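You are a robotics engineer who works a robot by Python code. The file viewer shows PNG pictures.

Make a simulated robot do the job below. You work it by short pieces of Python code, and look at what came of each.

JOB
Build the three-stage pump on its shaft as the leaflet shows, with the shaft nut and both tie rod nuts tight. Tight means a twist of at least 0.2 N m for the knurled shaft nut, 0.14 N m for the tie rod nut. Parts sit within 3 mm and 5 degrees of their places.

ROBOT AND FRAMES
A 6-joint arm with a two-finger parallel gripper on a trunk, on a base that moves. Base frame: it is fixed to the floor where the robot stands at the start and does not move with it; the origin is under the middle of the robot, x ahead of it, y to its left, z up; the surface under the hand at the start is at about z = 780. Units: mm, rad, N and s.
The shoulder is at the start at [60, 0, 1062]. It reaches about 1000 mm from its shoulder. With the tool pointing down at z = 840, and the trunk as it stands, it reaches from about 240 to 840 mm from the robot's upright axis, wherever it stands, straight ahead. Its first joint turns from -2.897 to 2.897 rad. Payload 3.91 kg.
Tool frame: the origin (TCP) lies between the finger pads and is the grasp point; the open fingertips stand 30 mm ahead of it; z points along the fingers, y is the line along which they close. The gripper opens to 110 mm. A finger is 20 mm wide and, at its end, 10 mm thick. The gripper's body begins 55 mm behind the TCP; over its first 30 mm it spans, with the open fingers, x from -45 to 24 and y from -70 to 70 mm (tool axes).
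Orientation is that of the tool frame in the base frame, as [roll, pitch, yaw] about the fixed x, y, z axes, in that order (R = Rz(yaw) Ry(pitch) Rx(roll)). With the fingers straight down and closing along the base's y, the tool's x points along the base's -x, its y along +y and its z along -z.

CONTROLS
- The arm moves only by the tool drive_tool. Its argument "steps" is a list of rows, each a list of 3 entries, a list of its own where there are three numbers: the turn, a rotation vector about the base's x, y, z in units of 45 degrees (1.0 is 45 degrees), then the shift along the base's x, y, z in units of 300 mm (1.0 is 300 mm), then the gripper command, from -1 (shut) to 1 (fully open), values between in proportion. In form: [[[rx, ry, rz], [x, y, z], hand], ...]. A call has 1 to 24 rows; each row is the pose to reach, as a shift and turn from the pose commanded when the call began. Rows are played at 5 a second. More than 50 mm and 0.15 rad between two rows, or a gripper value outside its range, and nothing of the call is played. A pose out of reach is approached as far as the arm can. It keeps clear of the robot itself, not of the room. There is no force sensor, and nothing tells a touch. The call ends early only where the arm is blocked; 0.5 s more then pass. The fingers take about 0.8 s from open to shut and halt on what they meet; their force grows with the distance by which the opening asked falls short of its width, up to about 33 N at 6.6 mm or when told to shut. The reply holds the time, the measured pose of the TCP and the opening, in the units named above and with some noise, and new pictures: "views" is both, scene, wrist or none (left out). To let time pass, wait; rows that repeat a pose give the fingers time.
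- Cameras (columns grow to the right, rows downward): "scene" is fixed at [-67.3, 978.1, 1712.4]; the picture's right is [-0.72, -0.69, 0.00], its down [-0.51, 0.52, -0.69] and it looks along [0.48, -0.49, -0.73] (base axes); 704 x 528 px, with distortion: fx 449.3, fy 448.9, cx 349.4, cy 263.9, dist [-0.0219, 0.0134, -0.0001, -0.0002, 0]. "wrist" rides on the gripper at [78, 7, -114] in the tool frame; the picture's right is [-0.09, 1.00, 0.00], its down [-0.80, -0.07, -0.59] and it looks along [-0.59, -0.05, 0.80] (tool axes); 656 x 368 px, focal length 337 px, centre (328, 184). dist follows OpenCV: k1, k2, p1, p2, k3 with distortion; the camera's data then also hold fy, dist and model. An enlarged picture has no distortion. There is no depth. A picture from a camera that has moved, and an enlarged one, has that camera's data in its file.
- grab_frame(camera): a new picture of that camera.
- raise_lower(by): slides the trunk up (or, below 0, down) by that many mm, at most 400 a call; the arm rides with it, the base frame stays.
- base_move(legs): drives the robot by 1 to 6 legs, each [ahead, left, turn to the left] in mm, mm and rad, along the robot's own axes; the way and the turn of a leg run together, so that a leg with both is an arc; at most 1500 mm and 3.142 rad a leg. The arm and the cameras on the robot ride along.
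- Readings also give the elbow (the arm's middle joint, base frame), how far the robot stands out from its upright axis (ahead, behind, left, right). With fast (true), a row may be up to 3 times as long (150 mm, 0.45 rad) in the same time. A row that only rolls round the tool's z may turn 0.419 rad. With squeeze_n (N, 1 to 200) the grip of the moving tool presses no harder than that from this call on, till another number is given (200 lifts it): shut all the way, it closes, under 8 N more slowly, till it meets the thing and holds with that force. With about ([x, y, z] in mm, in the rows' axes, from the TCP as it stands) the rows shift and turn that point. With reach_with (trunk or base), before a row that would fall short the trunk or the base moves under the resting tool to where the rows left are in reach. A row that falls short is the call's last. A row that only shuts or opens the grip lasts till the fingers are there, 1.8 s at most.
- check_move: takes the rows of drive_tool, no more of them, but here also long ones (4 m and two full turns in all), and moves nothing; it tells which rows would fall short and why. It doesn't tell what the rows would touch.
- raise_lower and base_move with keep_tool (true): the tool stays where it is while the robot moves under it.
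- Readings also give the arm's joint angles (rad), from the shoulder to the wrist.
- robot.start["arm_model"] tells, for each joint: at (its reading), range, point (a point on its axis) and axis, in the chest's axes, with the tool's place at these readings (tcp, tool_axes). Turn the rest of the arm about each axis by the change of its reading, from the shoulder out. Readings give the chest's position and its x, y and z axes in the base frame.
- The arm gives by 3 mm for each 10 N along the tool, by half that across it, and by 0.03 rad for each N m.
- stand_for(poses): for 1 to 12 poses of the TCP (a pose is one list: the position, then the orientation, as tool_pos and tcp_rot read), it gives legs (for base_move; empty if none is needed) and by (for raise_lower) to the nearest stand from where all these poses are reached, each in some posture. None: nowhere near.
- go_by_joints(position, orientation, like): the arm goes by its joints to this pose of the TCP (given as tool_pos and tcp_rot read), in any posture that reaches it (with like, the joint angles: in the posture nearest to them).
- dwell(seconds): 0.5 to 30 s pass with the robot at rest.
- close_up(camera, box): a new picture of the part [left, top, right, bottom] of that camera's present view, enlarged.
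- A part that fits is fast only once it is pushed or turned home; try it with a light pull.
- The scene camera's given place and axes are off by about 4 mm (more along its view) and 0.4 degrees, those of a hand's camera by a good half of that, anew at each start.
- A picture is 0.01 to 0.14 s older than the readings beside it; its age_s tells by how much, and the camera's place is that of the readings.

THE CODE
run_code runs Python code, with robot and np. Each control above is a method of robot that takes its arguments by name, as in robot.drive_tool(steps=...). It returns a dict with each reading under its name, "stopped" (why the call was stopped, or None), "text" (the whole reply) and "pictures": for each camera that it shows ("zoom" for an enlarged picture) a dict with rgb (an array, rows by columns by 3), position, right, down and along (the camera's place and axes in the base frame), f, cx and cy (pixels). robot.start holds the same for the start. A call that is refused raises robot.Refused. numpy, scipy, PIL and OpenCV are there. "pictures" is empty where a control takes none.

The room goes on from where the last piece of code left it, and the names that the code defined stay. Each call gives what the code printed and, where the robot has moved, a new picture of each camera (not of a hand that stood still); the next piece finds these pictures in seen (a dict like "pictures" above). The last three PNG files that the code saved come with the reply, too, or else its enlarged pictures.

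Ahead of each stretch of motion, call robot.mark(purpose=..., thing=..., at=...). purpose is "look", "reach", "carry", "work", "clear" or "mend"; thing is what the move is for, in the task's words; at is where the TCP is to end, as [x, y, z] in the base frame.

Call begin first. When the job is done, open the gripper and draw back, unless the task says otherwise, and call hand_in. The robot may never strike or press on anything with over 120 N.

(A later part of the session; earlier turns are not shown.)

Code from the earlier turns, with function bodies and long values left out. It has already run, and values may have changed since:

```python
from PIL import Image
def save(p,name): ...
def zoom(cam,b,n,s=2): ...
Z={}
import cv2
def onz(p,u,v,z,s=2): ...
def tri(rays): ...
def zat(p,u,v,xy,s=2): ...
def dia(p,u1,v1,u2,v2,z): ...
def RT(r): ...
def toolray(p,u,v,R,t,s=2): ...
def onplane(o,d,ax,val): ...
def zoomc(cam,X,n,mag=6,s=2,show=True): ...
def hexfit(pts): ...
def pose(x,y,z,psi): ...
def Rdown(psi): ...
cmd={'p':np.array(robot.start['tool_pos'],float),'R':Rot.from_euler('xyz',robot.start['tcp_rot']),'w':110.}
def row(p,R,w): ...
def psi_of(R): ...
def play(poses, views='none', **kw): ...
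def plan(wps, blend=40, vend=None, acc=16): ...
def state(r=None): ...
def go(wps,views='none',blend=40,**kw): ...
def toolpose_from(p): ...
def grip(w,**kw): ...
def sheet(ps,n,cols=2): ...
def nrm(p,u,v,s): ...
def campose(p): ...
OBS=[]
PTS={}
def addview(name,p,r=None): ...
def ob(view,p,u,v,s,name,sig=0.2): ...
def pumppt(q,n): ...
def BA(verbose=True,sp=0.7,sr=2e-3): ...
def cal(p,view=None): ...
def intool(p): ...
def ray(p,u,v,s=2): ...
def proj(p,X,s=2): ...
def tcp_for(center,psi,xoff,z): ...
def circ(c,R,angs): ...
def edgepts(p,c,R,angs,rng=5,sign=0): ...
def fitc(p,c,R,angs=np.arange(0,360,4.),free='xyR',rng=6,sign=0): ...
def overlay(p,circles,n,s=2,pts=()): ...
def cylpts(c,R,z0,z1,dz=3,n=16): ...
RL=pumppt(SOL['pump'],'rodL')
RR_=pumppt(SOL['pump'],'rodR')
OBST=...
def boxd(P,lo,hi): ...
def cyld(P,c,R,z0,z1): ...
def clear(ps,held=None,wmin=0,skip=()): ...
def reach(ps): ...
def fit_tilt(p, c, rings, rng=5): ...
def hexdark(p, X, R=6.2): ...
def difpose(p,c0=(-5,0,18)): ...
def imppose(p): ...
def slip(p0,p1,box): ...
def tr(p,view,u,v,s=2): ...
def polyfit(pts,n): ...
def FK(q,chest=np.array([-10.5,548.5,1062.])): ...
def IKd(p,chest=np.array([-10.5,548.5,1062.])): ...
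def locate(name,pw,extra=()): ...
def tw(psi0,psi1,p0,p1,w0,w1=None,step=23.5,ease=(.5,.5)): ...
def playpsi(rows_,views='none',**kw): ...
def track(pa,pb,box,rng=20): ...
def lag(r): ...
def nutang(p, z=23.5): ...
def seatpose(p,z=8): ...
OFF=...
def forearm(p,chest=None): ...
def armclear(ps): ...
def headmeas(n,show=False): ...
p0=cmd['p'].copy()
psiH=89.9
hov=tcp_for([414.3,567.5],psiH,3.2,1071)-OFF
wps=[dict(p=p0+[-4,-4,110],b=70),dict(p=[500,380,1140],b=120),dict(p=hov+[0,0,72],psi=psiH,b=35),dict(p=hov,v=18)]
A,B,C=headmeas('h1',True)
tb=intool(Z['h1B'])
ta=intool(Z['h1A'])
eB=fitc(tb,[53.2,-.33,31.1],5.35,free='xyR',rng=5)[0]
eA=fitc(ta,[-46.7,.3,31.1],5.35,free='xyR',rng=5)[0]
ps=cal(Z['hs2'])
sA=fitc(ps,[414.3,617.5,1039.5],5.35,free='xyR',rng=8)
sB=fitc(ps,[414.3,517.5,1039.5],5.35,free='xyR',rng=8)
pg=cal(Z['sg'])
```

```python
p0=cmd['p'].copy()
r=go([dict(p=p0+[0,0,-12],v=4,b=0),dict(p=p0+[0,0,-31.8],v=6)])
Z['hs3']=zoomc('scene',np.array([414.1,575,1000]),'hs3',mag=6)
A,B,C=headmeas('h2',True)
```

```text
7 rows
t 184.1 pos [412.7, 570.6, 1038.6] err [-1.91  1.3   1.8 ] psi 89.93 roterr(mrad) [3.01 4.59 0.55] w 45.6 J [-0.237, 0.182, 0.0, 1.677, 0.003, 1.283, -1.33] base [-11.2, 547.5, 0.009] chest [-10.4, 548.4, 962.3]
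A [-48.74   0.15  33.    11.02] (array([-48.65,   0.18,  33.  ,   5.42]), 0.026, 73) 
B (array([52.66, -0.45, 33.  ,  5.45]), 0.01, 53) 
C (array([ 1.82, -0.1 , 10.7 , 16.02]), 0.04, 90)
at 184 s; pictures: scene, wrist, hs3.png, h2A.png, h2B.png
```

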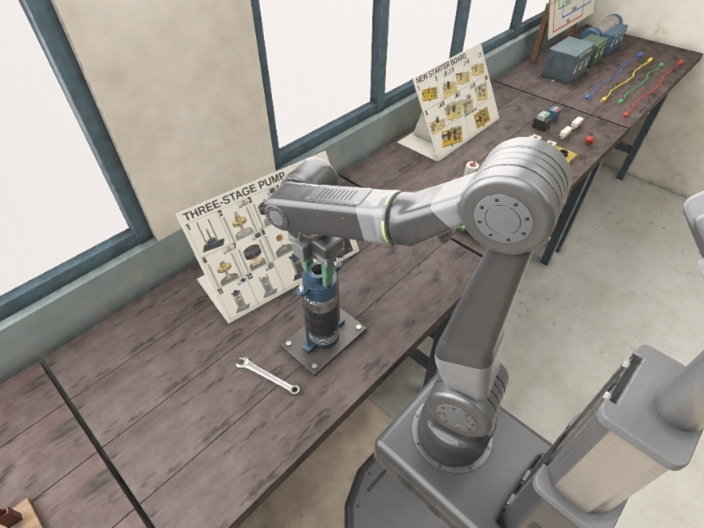

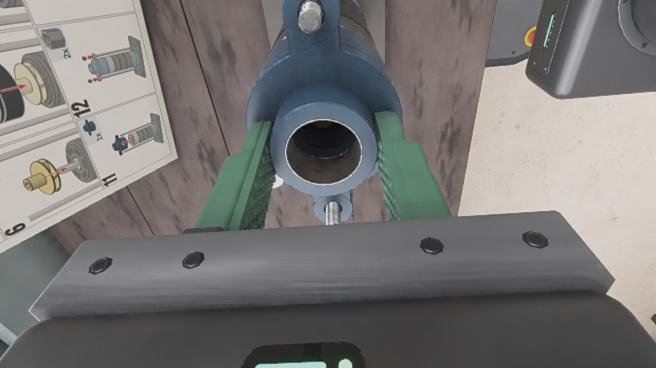

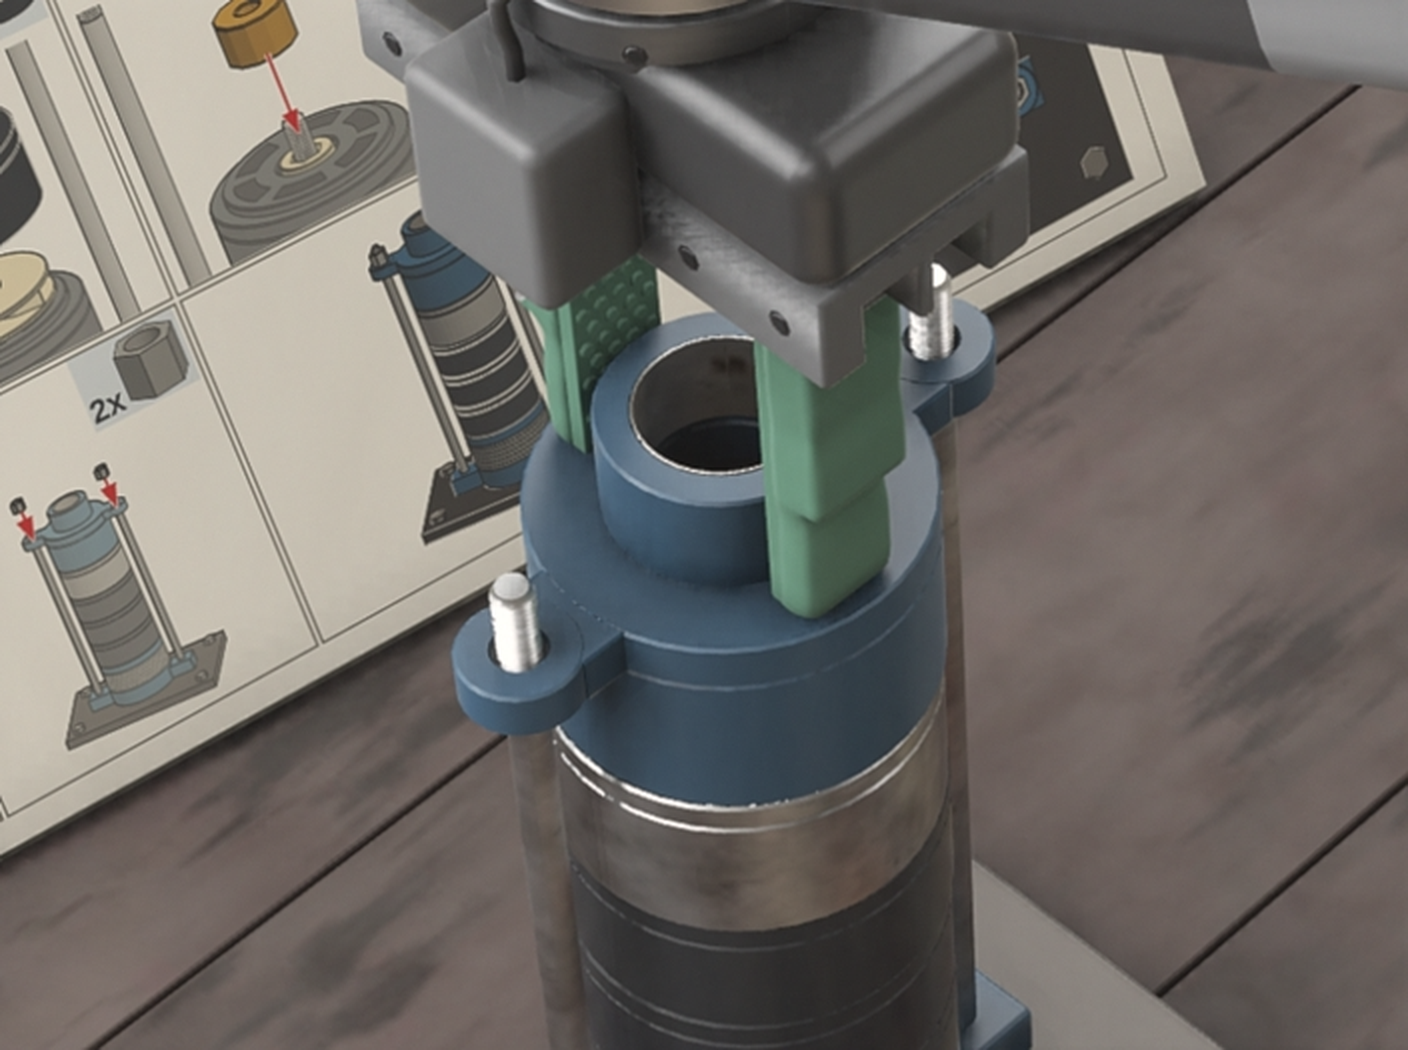

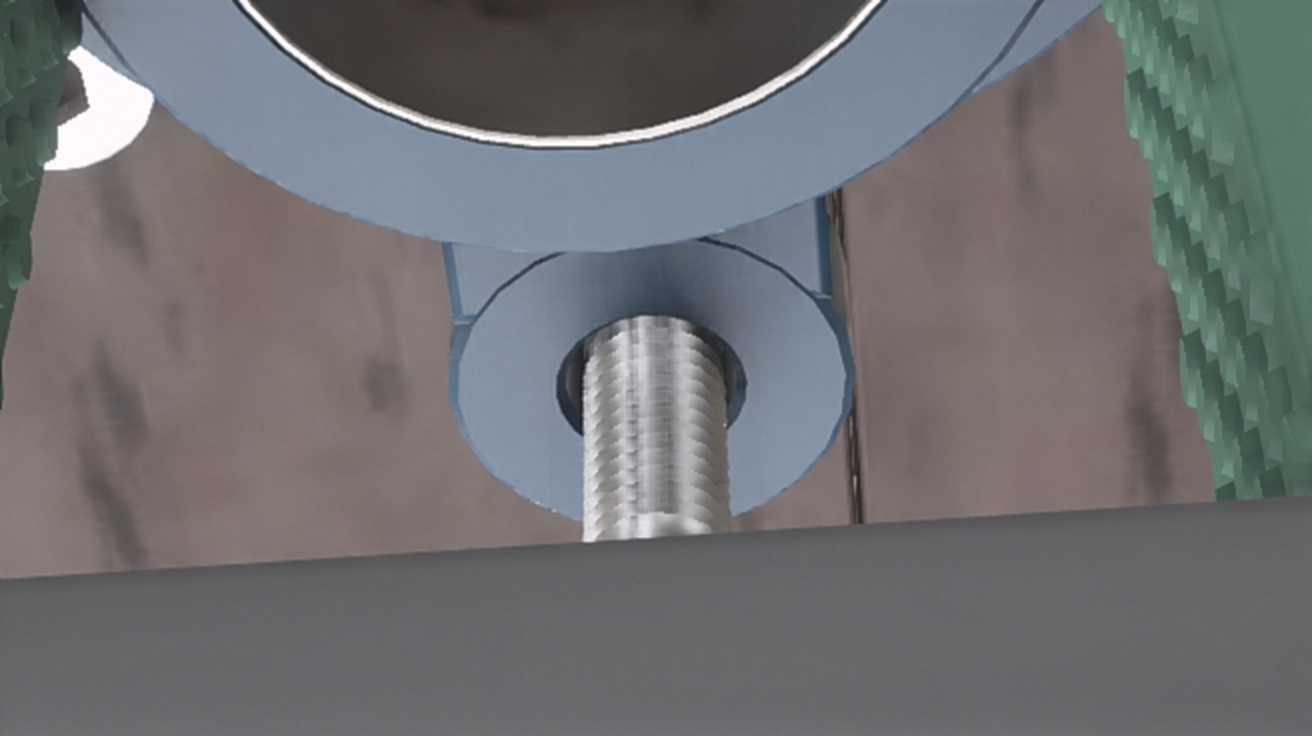

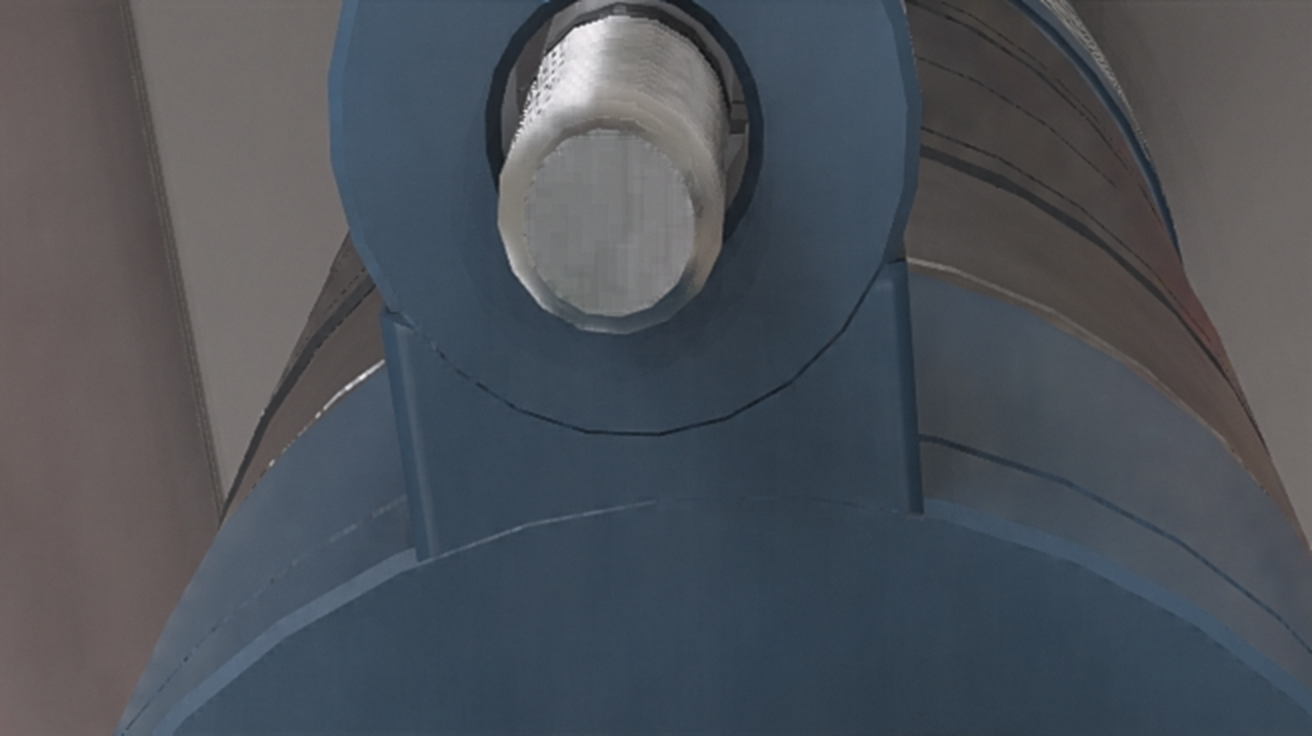

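```python
ps=cal(Z['hs3']); pg=cal(Z['sg'])
print('earA z',fitc(ps,[413.9,617.6,1008],10.9,angs=np.arange(20,250,3.),free='zR',rng=6), fitc(ps,[413.9,617.6,1008],10.9,angs=np.arange(20,250,3.),free='xyR',rng=6))
an=np.arange(100,185,2.)
print('skirt bottom',fitc(ps,[414.1,567.8,965],37,angs=an,free='z',rng=5,sign=0))
print('seat shoulder',fitc(pg,[413.9,569.2,965],37,angs=an,free='z',rng=3,sign=0))
a=Z['hs3'];b=Z['sg']
def crop(p,X,h=70):
    u,v=proj(cal(p),X,1)[0]; return cv2.resize(p['rgb'][int(v)-h//2:int(v)+h//2,int(u)-110:int(u)+110],None,fx=6,fy=6,interpolation=cv2.INTER_CUBIC)
X=[414-28,568+24,968]
Image.fromarray(np.vstack([crop(a,X,80),crop(b,X,80)])).save('cmp.png')
```

```text
earA z (array([ 413.9 ,  617.6 , 1007.61,   11.57]), 0.094, 75) (array([ 413.64,  618.05, 1008.  ,   11.41]), 0.029, 75)
skirt bottom (array([414.1 , 567.8 , 965.69,  37.  ]), 0.164, 42)
seat shoulder (array([413.9 , 569.2 , 966.44,  37.  ]), 0.13, 41)
at 184 s; pictures: cmp.png
```

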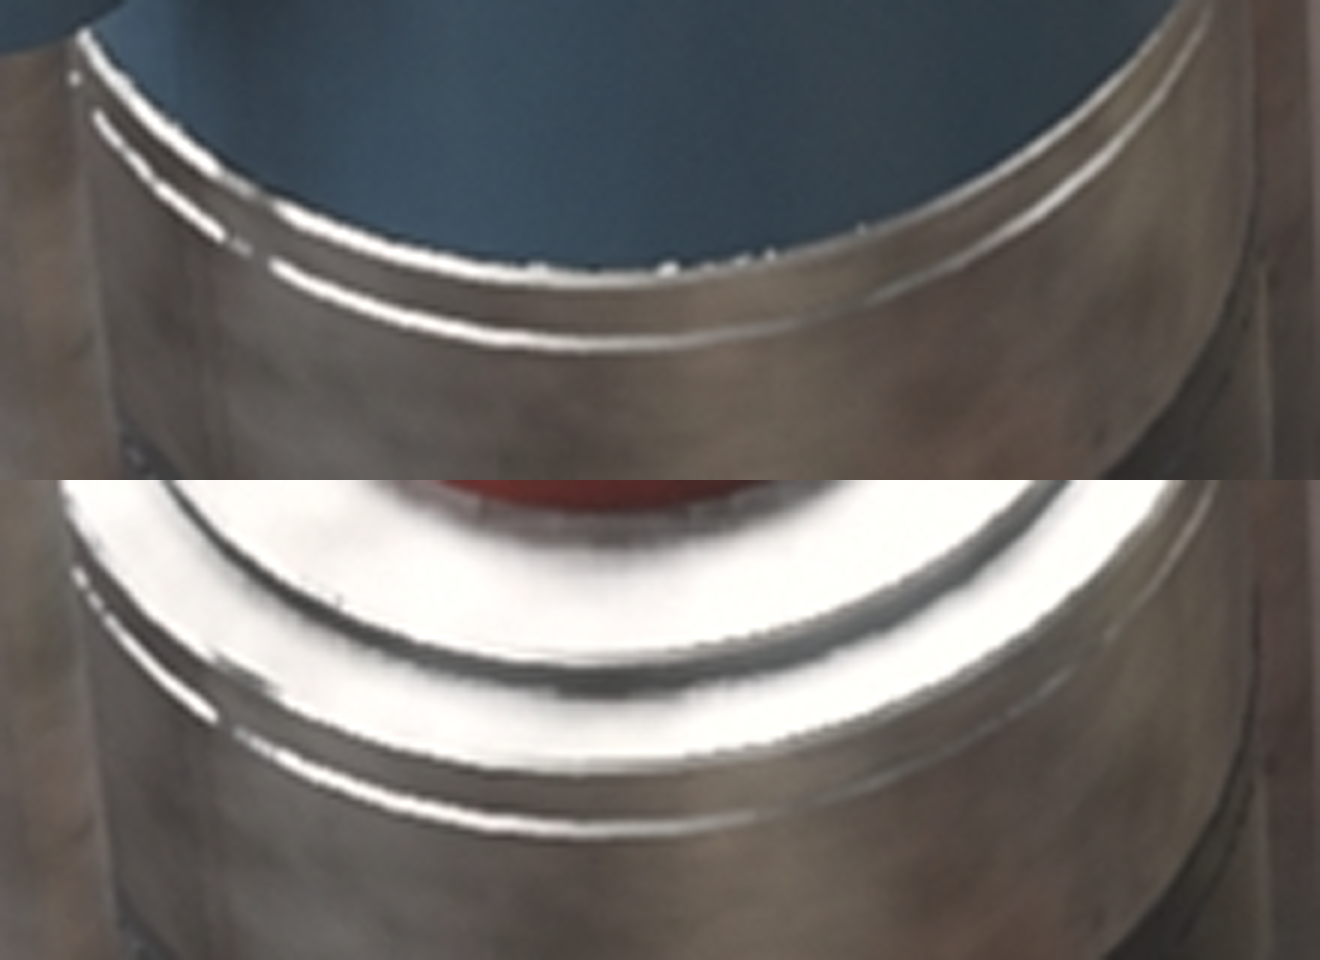

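```python
OBST['head']=np.vstack([np.array([[414.1+r*np.cos(a),567.6+r*np.sin(a),z] for a in np.arange(0,6.28,.1) for r,z in ((23,1030),(23,1022),(23,1014),(16,1030),(37,1007.6),(30,1007.6))])])
p0=cmd['p'].copy(); N1=np.array([565.3,191.1]); N2=np.array([511.7,205.0])
OFFN=np.array([-0.8,2.6,1.0])
hov=np.array([*N1,838])-OFFN
saved=dict(cmd); cmd['w']=60.
wps=[dict(p=p0+[0,0,62],b=30),dict(p=[530,255,1030],psi=74,w=34,b=130),dict(p=hov+[0,0,60],psi=69.3,w=30,b=35),dict(p=hov,v=25)]
ps=plan(wps); print(len(ps)); clear(ps,skip=('shaft',)); armclear(ps); armclear([(hov+[0,0,-28],Rdown(69.3),70)])
cmd.update(saved)
robot.mark(purpose='clear',thing='head',at=(p0+OFF+[0,0,45]).tolist())
grip(60)
robot.mark(purpose='reach',thing='tie rod nut',at=[*N1,810.5])
r=go(wps)
Z['n1w']=zoomc('wrist',np.array([*N1,789]),'n1w',mag=3)
Z['hs4']=zoomc('scene',np.array([414.1,575,1000]),'hs4',mag=6)
Z['n1s']=zoomc('scene',np.array([*N1,850]),'n1s',mag=4)
```

```text
16
{('head', 'finger'): (5.1, [414.0, 571.0, 1043.0])}
forearm axis to leaflet (np.float64(95.6), array([566., 188., 837.]), array([ 680.,  269., 1003.]))
forearm axis to leaflet (np.float64(82.9), array([566., 188., 809.]), array([666., 271., 977.]))
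grip 59.5 t 184.9
16 rows
t 188.6 pos [564.1, 189.3, 838.0] err [-2.   0.8  1. ] psi 69.42 roterr(mrad) [2.43 0.79 2.08] w 30.0 J [0.506, 0.963, 0.0, 1.07, -0.002, 1.108, -1.716] base [-11.2, 547.5, 0.009] chest [-8.5, 548.1, 963.1]
at 189 s; pictures: scene, wrist, n1w.png, hs4.png, n1s.png
```

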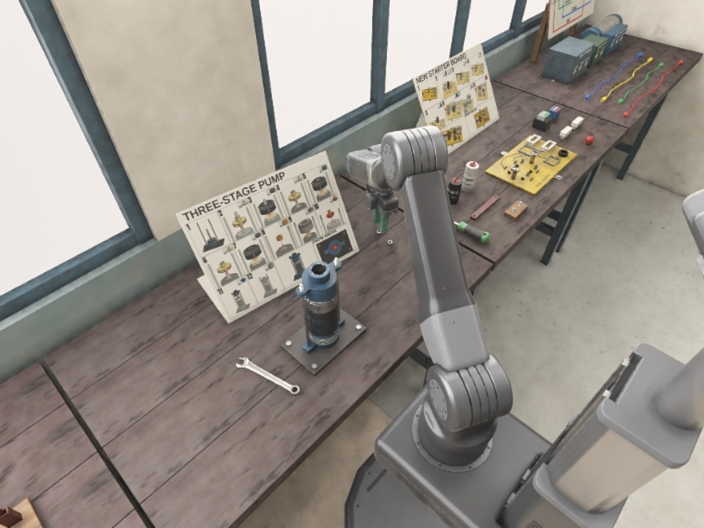

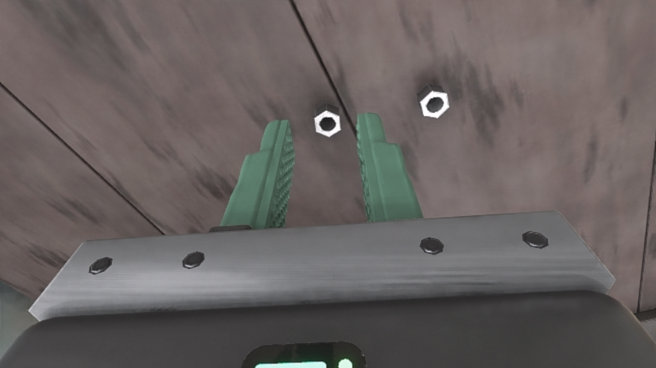

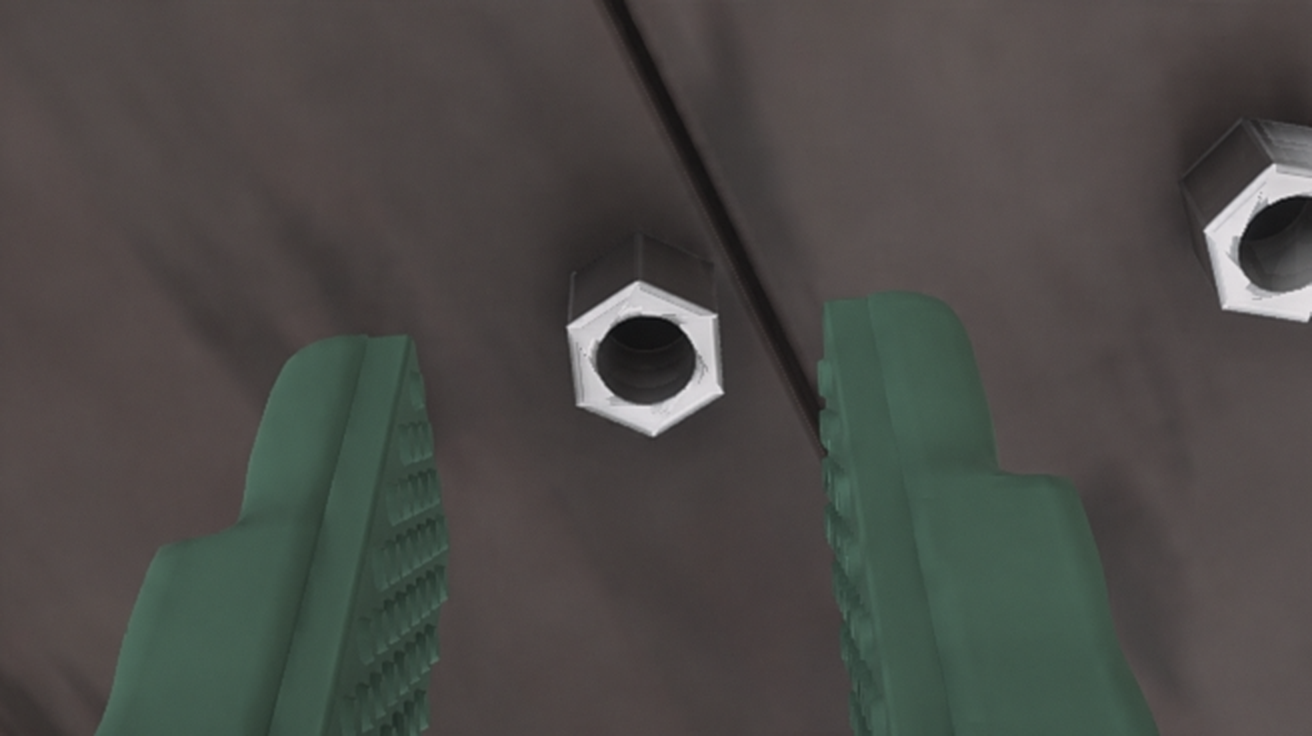

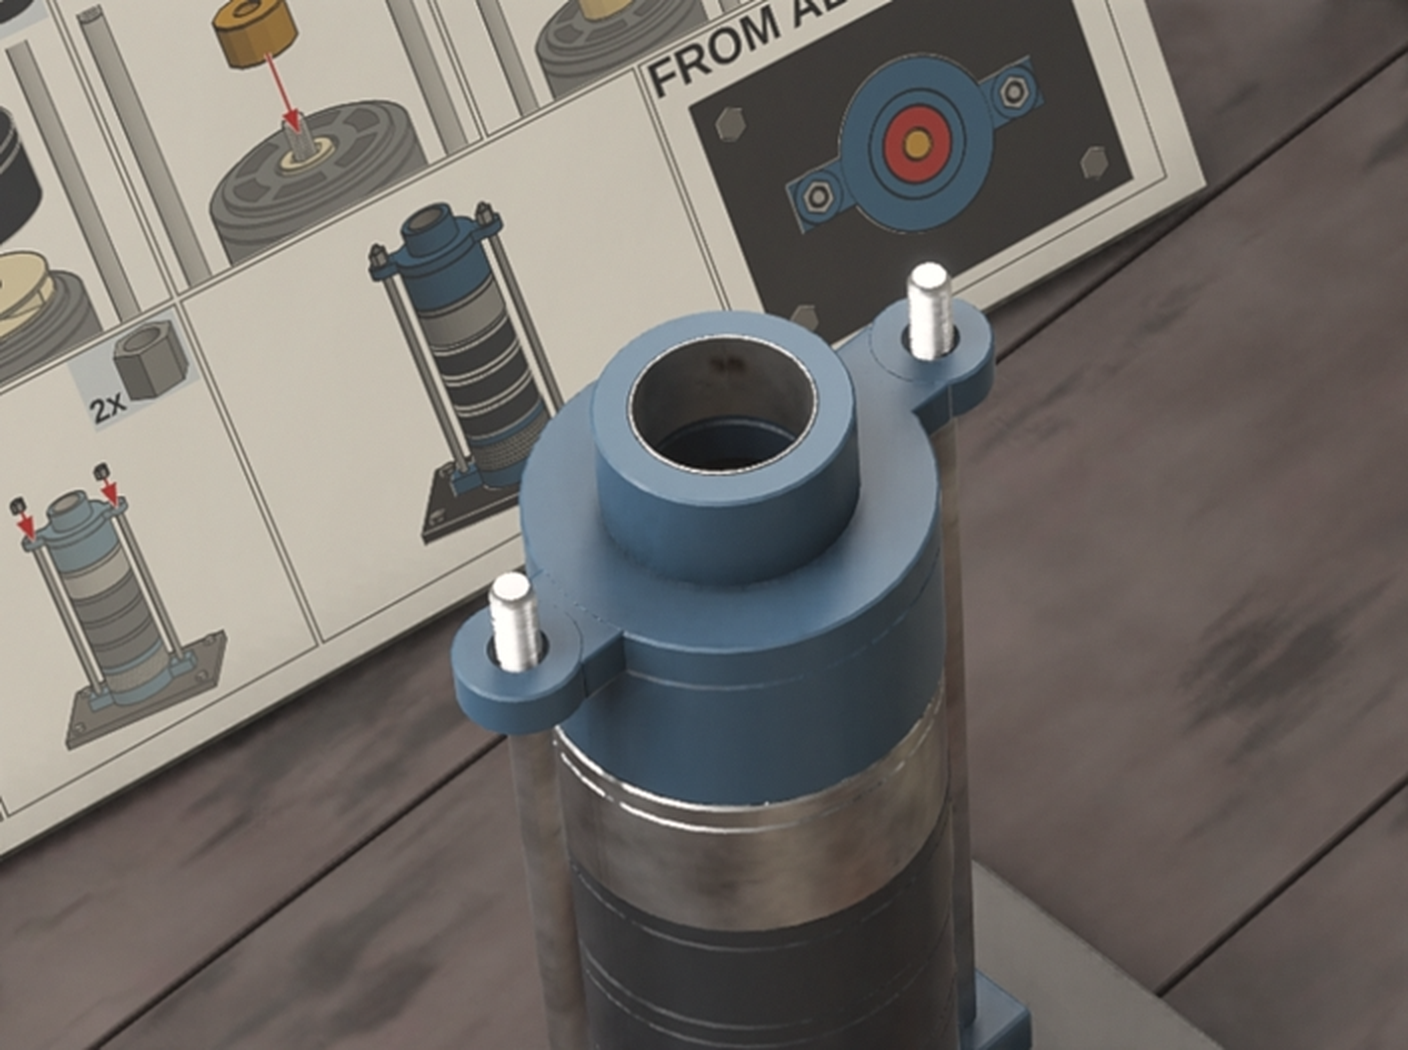

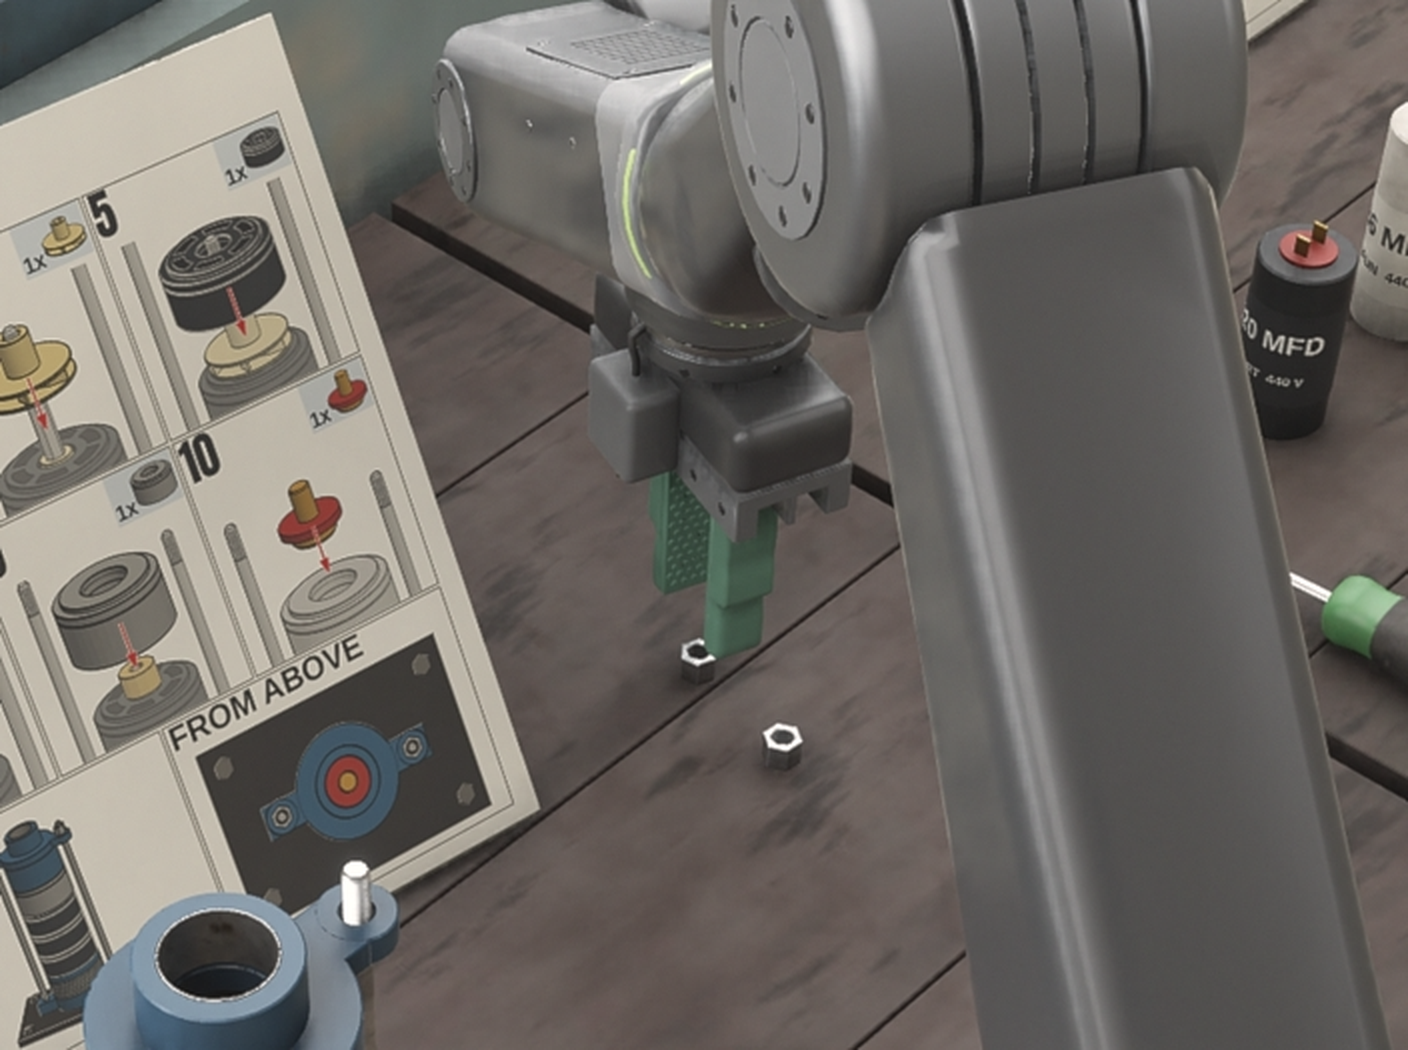

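```python
Z['n1w2']=zoom('wrist',[290,60,470,161],'n1w2')
t=intool(Z['n1w'])
for z in (46,48):
    print(z,hexfit([onz(t,u,v,z) for u,v in [(566,326),(639,280),(718,315),(724,393),(655,437),(576,405)]]))
addview('n1',Z['n1w'])
PTS['nut1']=np.array([565.5,191.1,789.6]); PTS['nut2']=np.array([512,205,789.6])
print([k for k in PTS])
print([ (o[0],o[1],o[3]) for o in OBS if 'n' in o[3]])
```

```text
n1w2 {'position': [531.0, 116.5, 952.9], 'right': [-0.9015, 0.4327, 0.0021], 'down': [0.3494, 0.7251, 0.5934], 'along': [0.2552, 0.5357, -0.8049], 'f': 1226.4, 'cx': 138.5, 'cy': 451.8, 'age_s': 0.027} (368, 656, 3)
46 (array([-1.7 ,  1.28]), np.float64(7.48), np.float64(59.9), np.float64(0.1))
48 (array([-2.69,  1.18]), np.float64(7.58), np.float64(59.9), np.float64(0.1))
['nut1', 'nut2', 'earA', 'earB', 'head', 'dif1', 'dif2', 'dif3', 'imp2', 'imp3', 'snut', 'imp1', 'seat', 'pop', 'T_hub1', 'T_d1', 'T_hub2', 'T_d2', 'T_hub3', 'T_d3', 'T_sn', 'hub3', 'd3', 'sn3', 'T_s1', 'T_s2', 'T_seat']
[('w', '0', 'nut1'), ('w', 'B', 'nut1'), ('w', 'B', 'nut2'), ('w', 'C', 'snut'), ('s', None, 'nut1'), ('s', None, 'nut2'), ('s', None, 'snut'), ('w', 'D', 'snut'), ('w', 'E', 'snut'), ('w', 'H', 'snut'), ('w', 'L', 'snut'), ('w', 'P', 'snut'), ('w', 'S', 'snut'), ('w', 'V', 'snut'), ('w', 'X', 'snut'), ('s', None, 'snut'), ('w', 'Y', 'T_sn'), ('s', 'Y', 'T_sn'), ('s', 'Z1', 'T_sn'), ('w', 'Z3', 'sn3'), ('s', None, 'sn3')]
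at 189 s; pictures: n1w2.png
```

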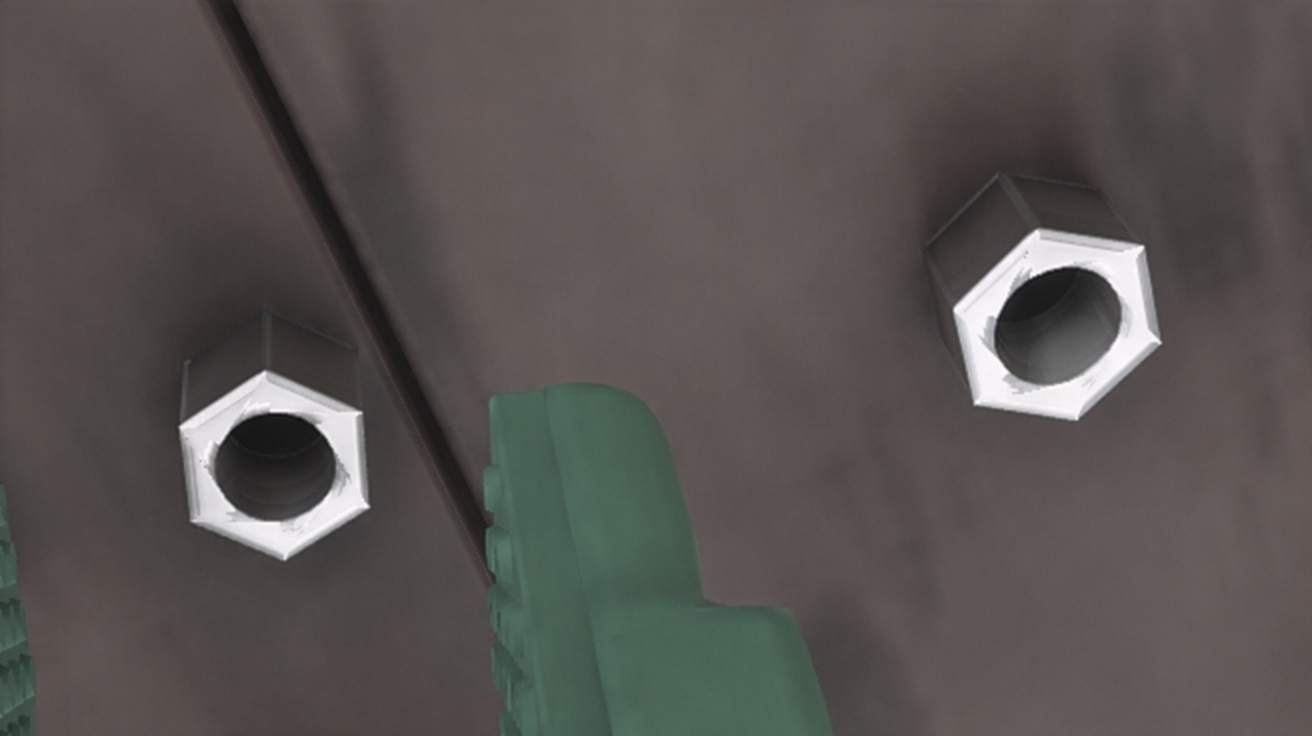

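```python
t=intool(Z['n1w2'])
for z in (46,47,48):
    a=hexfit([onz(t,u,v,z) for u,v in [(178,428),(266,370),(362,412),(370,507),(285,561),(190,522)]]); b=hexfit([onz(t,u,v,z) for u,v in [(953,312),(1038,229),(1145,245),(1162,342),(1079,420),(974,405)]])
    print(z,a,b,np.linalg.norm(a[0]-b[0]))
ob('n1',Z['n1w2'],275,467,2,'nut1',.2); ob('n1',Z['n1w2'],1058,326,2,'nut2',.2)
d=BA(False,sp=1.0); Rv,tv=d['v']['n1']; print(tv,tv-cmd['p'],d['p']['nut1'],d['p']['nut2'],Rv.inv().apply(d['p']['nut1']-tv))
```

```text
46 (array([-1.75,  1.24]), np.float64(7.48), np.float64(59.7), np.float64(0.06)) (array([ 4.19, 55.56]), np.float64(7.45), np.float64(43.8), np.float64(0.12)) 54.64461223929038
47 (array([-2.24,  1.2 ]), np.float64(7.53), np.float64(59.7), np.float64(0.06)) (array([ 3.73, 55.86]), np.float64(7.5), np.float64(43.8), np.float64(0.12)) 54.98940756572594
48 (array([-2.74,  1.15]), np.float64(7.57), np.float64(59.7), np.float64(0.06)) (array([ 3.27, 56.16]), np.float64(7.55), np.float64(43.8), np.float64(0.12)) 55.33420289216154
[565.56 187.25 838.53] [-0.54 -1.25  1.53] [565.53 190.69 789.48] [511.71 204.55 789.49] [-3.22  1.15 49.05]
at 189 s; pictures: none, as the robot has not moved
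```

```python
r=go([dict(p=cmd['p']+[-0.1,1.6,-26.5],w=24,v=14)])
Z['n1w3']=zoom('wrist',[290,60,470,161],'n1w3')
```

```text
3 rows
t 190.2 pos [564.4, 191.9, 811.2] err [-1.6  1.8  0.7] psi 69.53 roterr(mrad) [0.68 4.65 4.08] w 24.0 J [0.501, 0.995, 0.0, 1.093, 0.0, 1.058, -1.712] base [-11.2, 547.5, 0.009] chest [-8.5, 548.1, 963.1]
n1w3 {'position': [530.8, 121.7, 927.4], 'right': [-0.902, 0.4317, 0.0065], 'down': [0.3507, 0.7236, 0.5945], 'along': [0.2519, 0.5385, -0.8041], 'f': 1226.4, 'cx': 138.5, 'cy': 451.8, 'age_s': 0.049} (368, 656, 3)
at 190 s; pictures: scene, wrist, n1w3.png
```

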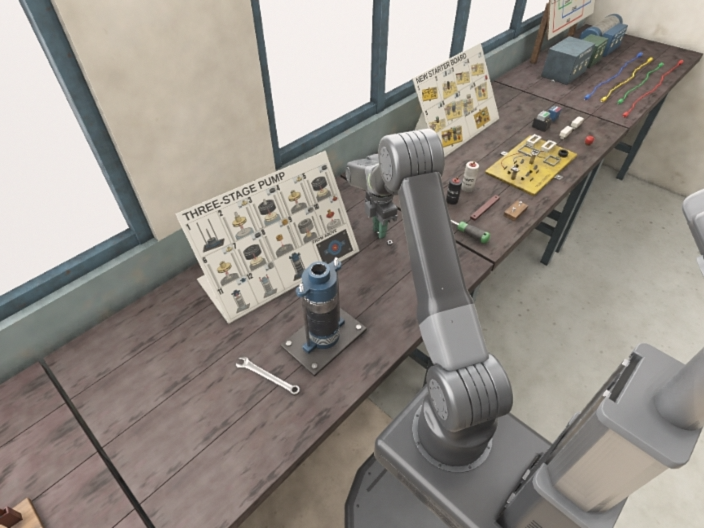

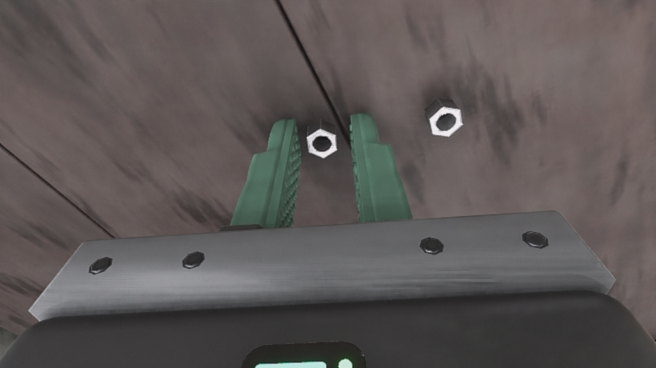

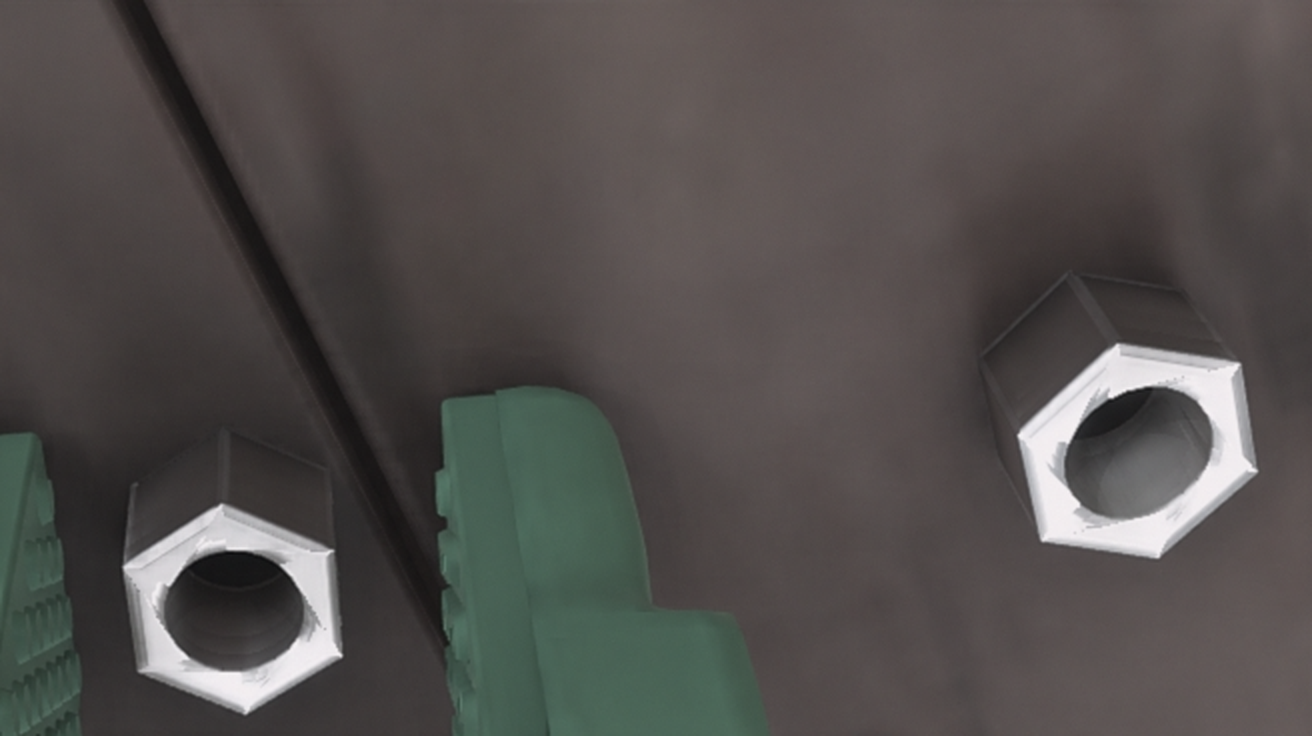

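```python
t=intool(Z['n1w3'])
for z in (20,21,22):
    a=hexfit([onz(t,u,v,z) for u,v in [(122,568),(223,503),(334,550),(343,657),(246,715),(139,671)]]); b=hexfit([onz(t,u,v,z) for u,v in [(1017,435),(1118,343),(1241,363),(1258,470),(1159,558),(1041,542)]])
    print(z,a,b,np.linalg.norm(a[0]-b[0]))
r=grip(0)
Z['n1g']=zoom('wrist',[268,105,378,167],'n1g')
```

```text
20 (array([ 1.58, -0.93]), np.float64(7.47), np.float64(59.9), np.float64(0.1)) (array([ 7.61, 53.37]), np.float64(7.45), np.float64(43.9), np.float64(0.11)) 54.63538295871608
21 (array([ 1.01, -1.  ]), np.float64(7.53), np.float64(59.9), np.float64(0.1)) (array([ 7.09, 53.71]), np.float64(7.51), np.float64(43.9), np.float64(0.11)) 55.047840850386706
22 (array([ 0.44, -1.07]), np.float64(7.58), np.float64(59.9), np.float64(0.1)) (array([ 6.57, 54.05]), np.float64(7.56), np.float64(43.9), np.float64(0.11)) 55.46029874205732
grip 12.2 t 191.0
n1g {'position': [529.6, 122.1, 926.0], 'right': [-0.9025, 0.4307, -0.0025], 'down': [0.3458, 0.7282, 0.5917], 'along': [0.2567, 0.5333, -0.8061], 'f': 1997.8, 'cx': 357.7, 'cy': 468.9, 'age_s': 0.051} (368, 656, 3)
at 191 s; pictures: scene, wrist, n1g.png
```

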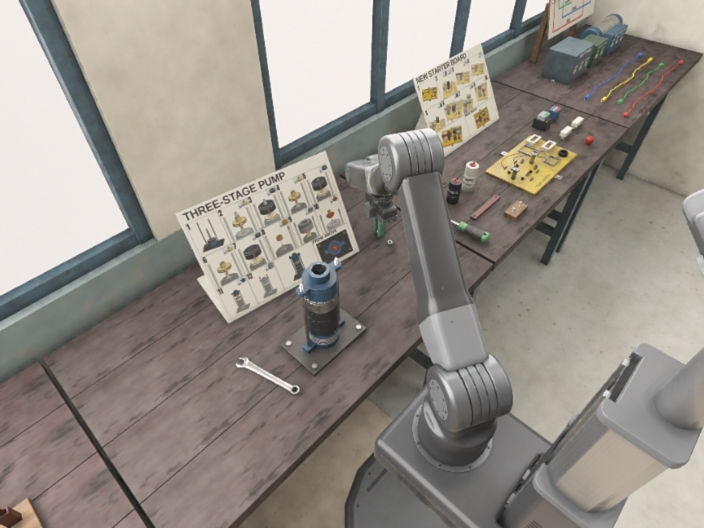

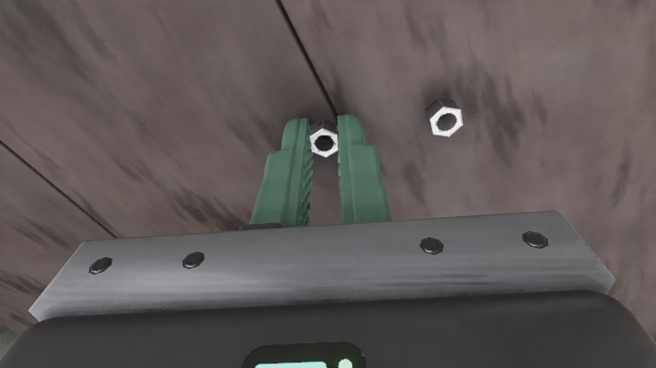

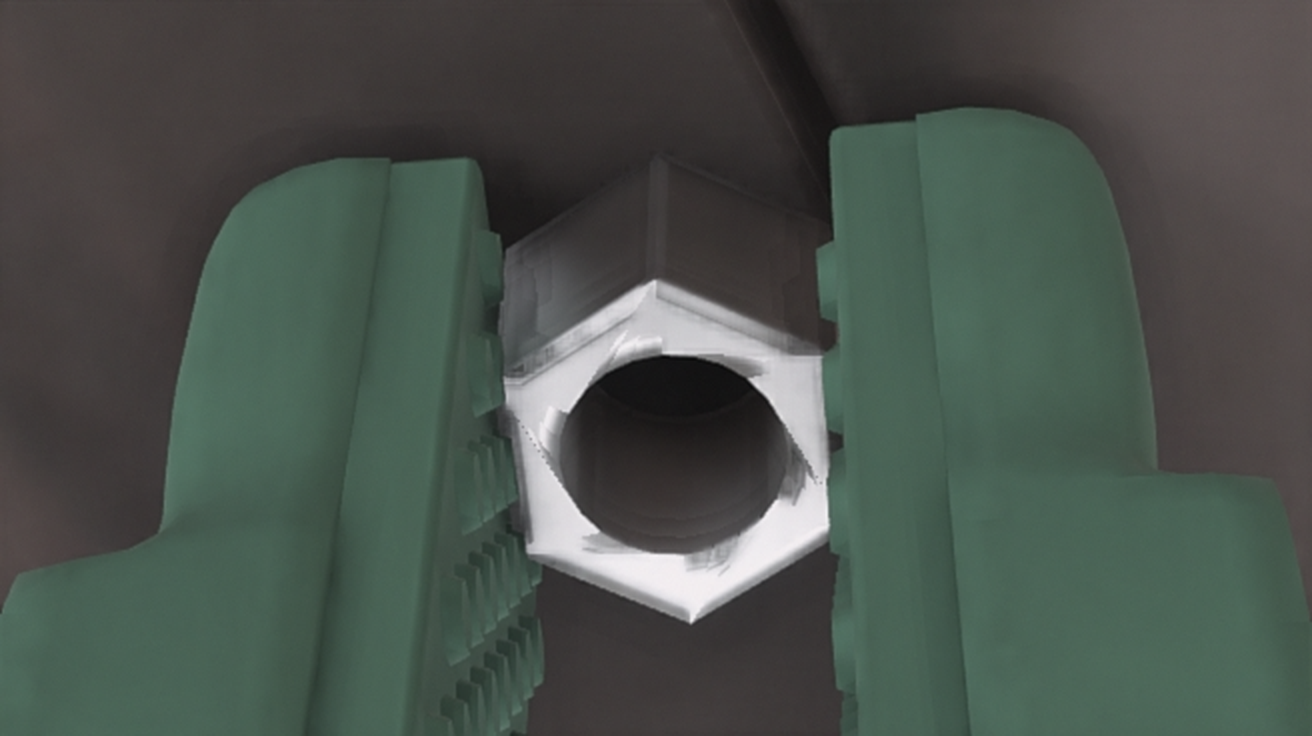

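```python
t=intool(Z['n1g'])
top=[(503,383),(655,280),(822,356),(830,526),(692,624),(527,553)]
print(hexfit([onz(t,u,v,21.2) for u,v in top]), fitc(t,[.9,0,21.2],4.55,free='xyR',rng=8,sign=1), zat(t,657,151,onz(t,655,280,21.2)[:2]))
p0=cmd['p'].copy(); psiN=165
RRx=np.array([414.4,517.5]); RLx=np.array([414.0,617.5])
hov=tcp_for(RRx,psiN,0.9,1064)-np.array([-0.6,1.3,1.8]); print(hov)
wps=[dict(p=p0+[0,0,90],psi=72,b=60),dict(p=[470,385,1085],psi=135,b=110),dict(p=hov+[0,0,36],psi=psiN,b=25),dict(p=hov,v=14)]
ps=plan(wps); print(len(ps)); clear(ps,held=([.9,0],7.5,21,32.2),wmin=13,skip=('shaft',)); armclear(ps)
robot.mark(purpose='carry',thing='tie rod nut',at=[*RRx,1046])
r=go(wps); cmd['psi']=psiN
Z['r1w']=zoom('wrist',[248,70,398,154],'r1w')
Z['r1s']=zoomc('scene',np.array([414.4,517.5,1030]),'r1s',mag=6)
```

```text
(array([ 1.13, -0.03]), np.float64(7.2), np.float64(59.8), np.float64(0.43)) (array([ 1.14,  0.01, 21.2 ,  4.35]), 0.016, 88) [ 8.62 -0.01 32.16]
[ 414.13  516.43 1062.2 ]
18
{('rodR', 'finger'): (11.0, [414.0, 518.0, 1065.0]), ('rodR', 'held'): (8.6, [414.0, 518.0, 1065.0]), ('head', 'finger'): (9.9, [414.0, 518.0, 1065.0]), ('head', 'held'): (19.7, [414.0, 518.0, 1065.0])}
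forearm axis to leaflet (np.float64(89.4), array([566., 190., 825.]), array([676., 269., 994.]))
18 rows
t 195.8 pos [412.7, 517.7, 1065.1] err [-1.43  1.27  2.9 ] psi 164.99 roterr(mrad) [ 1.35  2.74 -0.2 ] w 12.2 J [-0.094, 0.157, 0.0, 1.628, 0.002, 1.358, -2.784] base [-11.2, 547.5, 0.009] chest [-10.1, 549.1, 962.5]
r1w {'position': [485.5, 491.1, 1178.7], 'right': [-0.3439, -0.939, -0.0014], 'down': [-0.7544, 0.2754, 0.5958], 'along': [-0.5591, 0.2059, -0.8032], 'f': 1472.0, 'cx': 349.9, 'cy': 498.9, 'age_s': 0.05} (368, 656, 3)
at 196 s; pictures: scene, wrist, r1w.png, r1s.png
```

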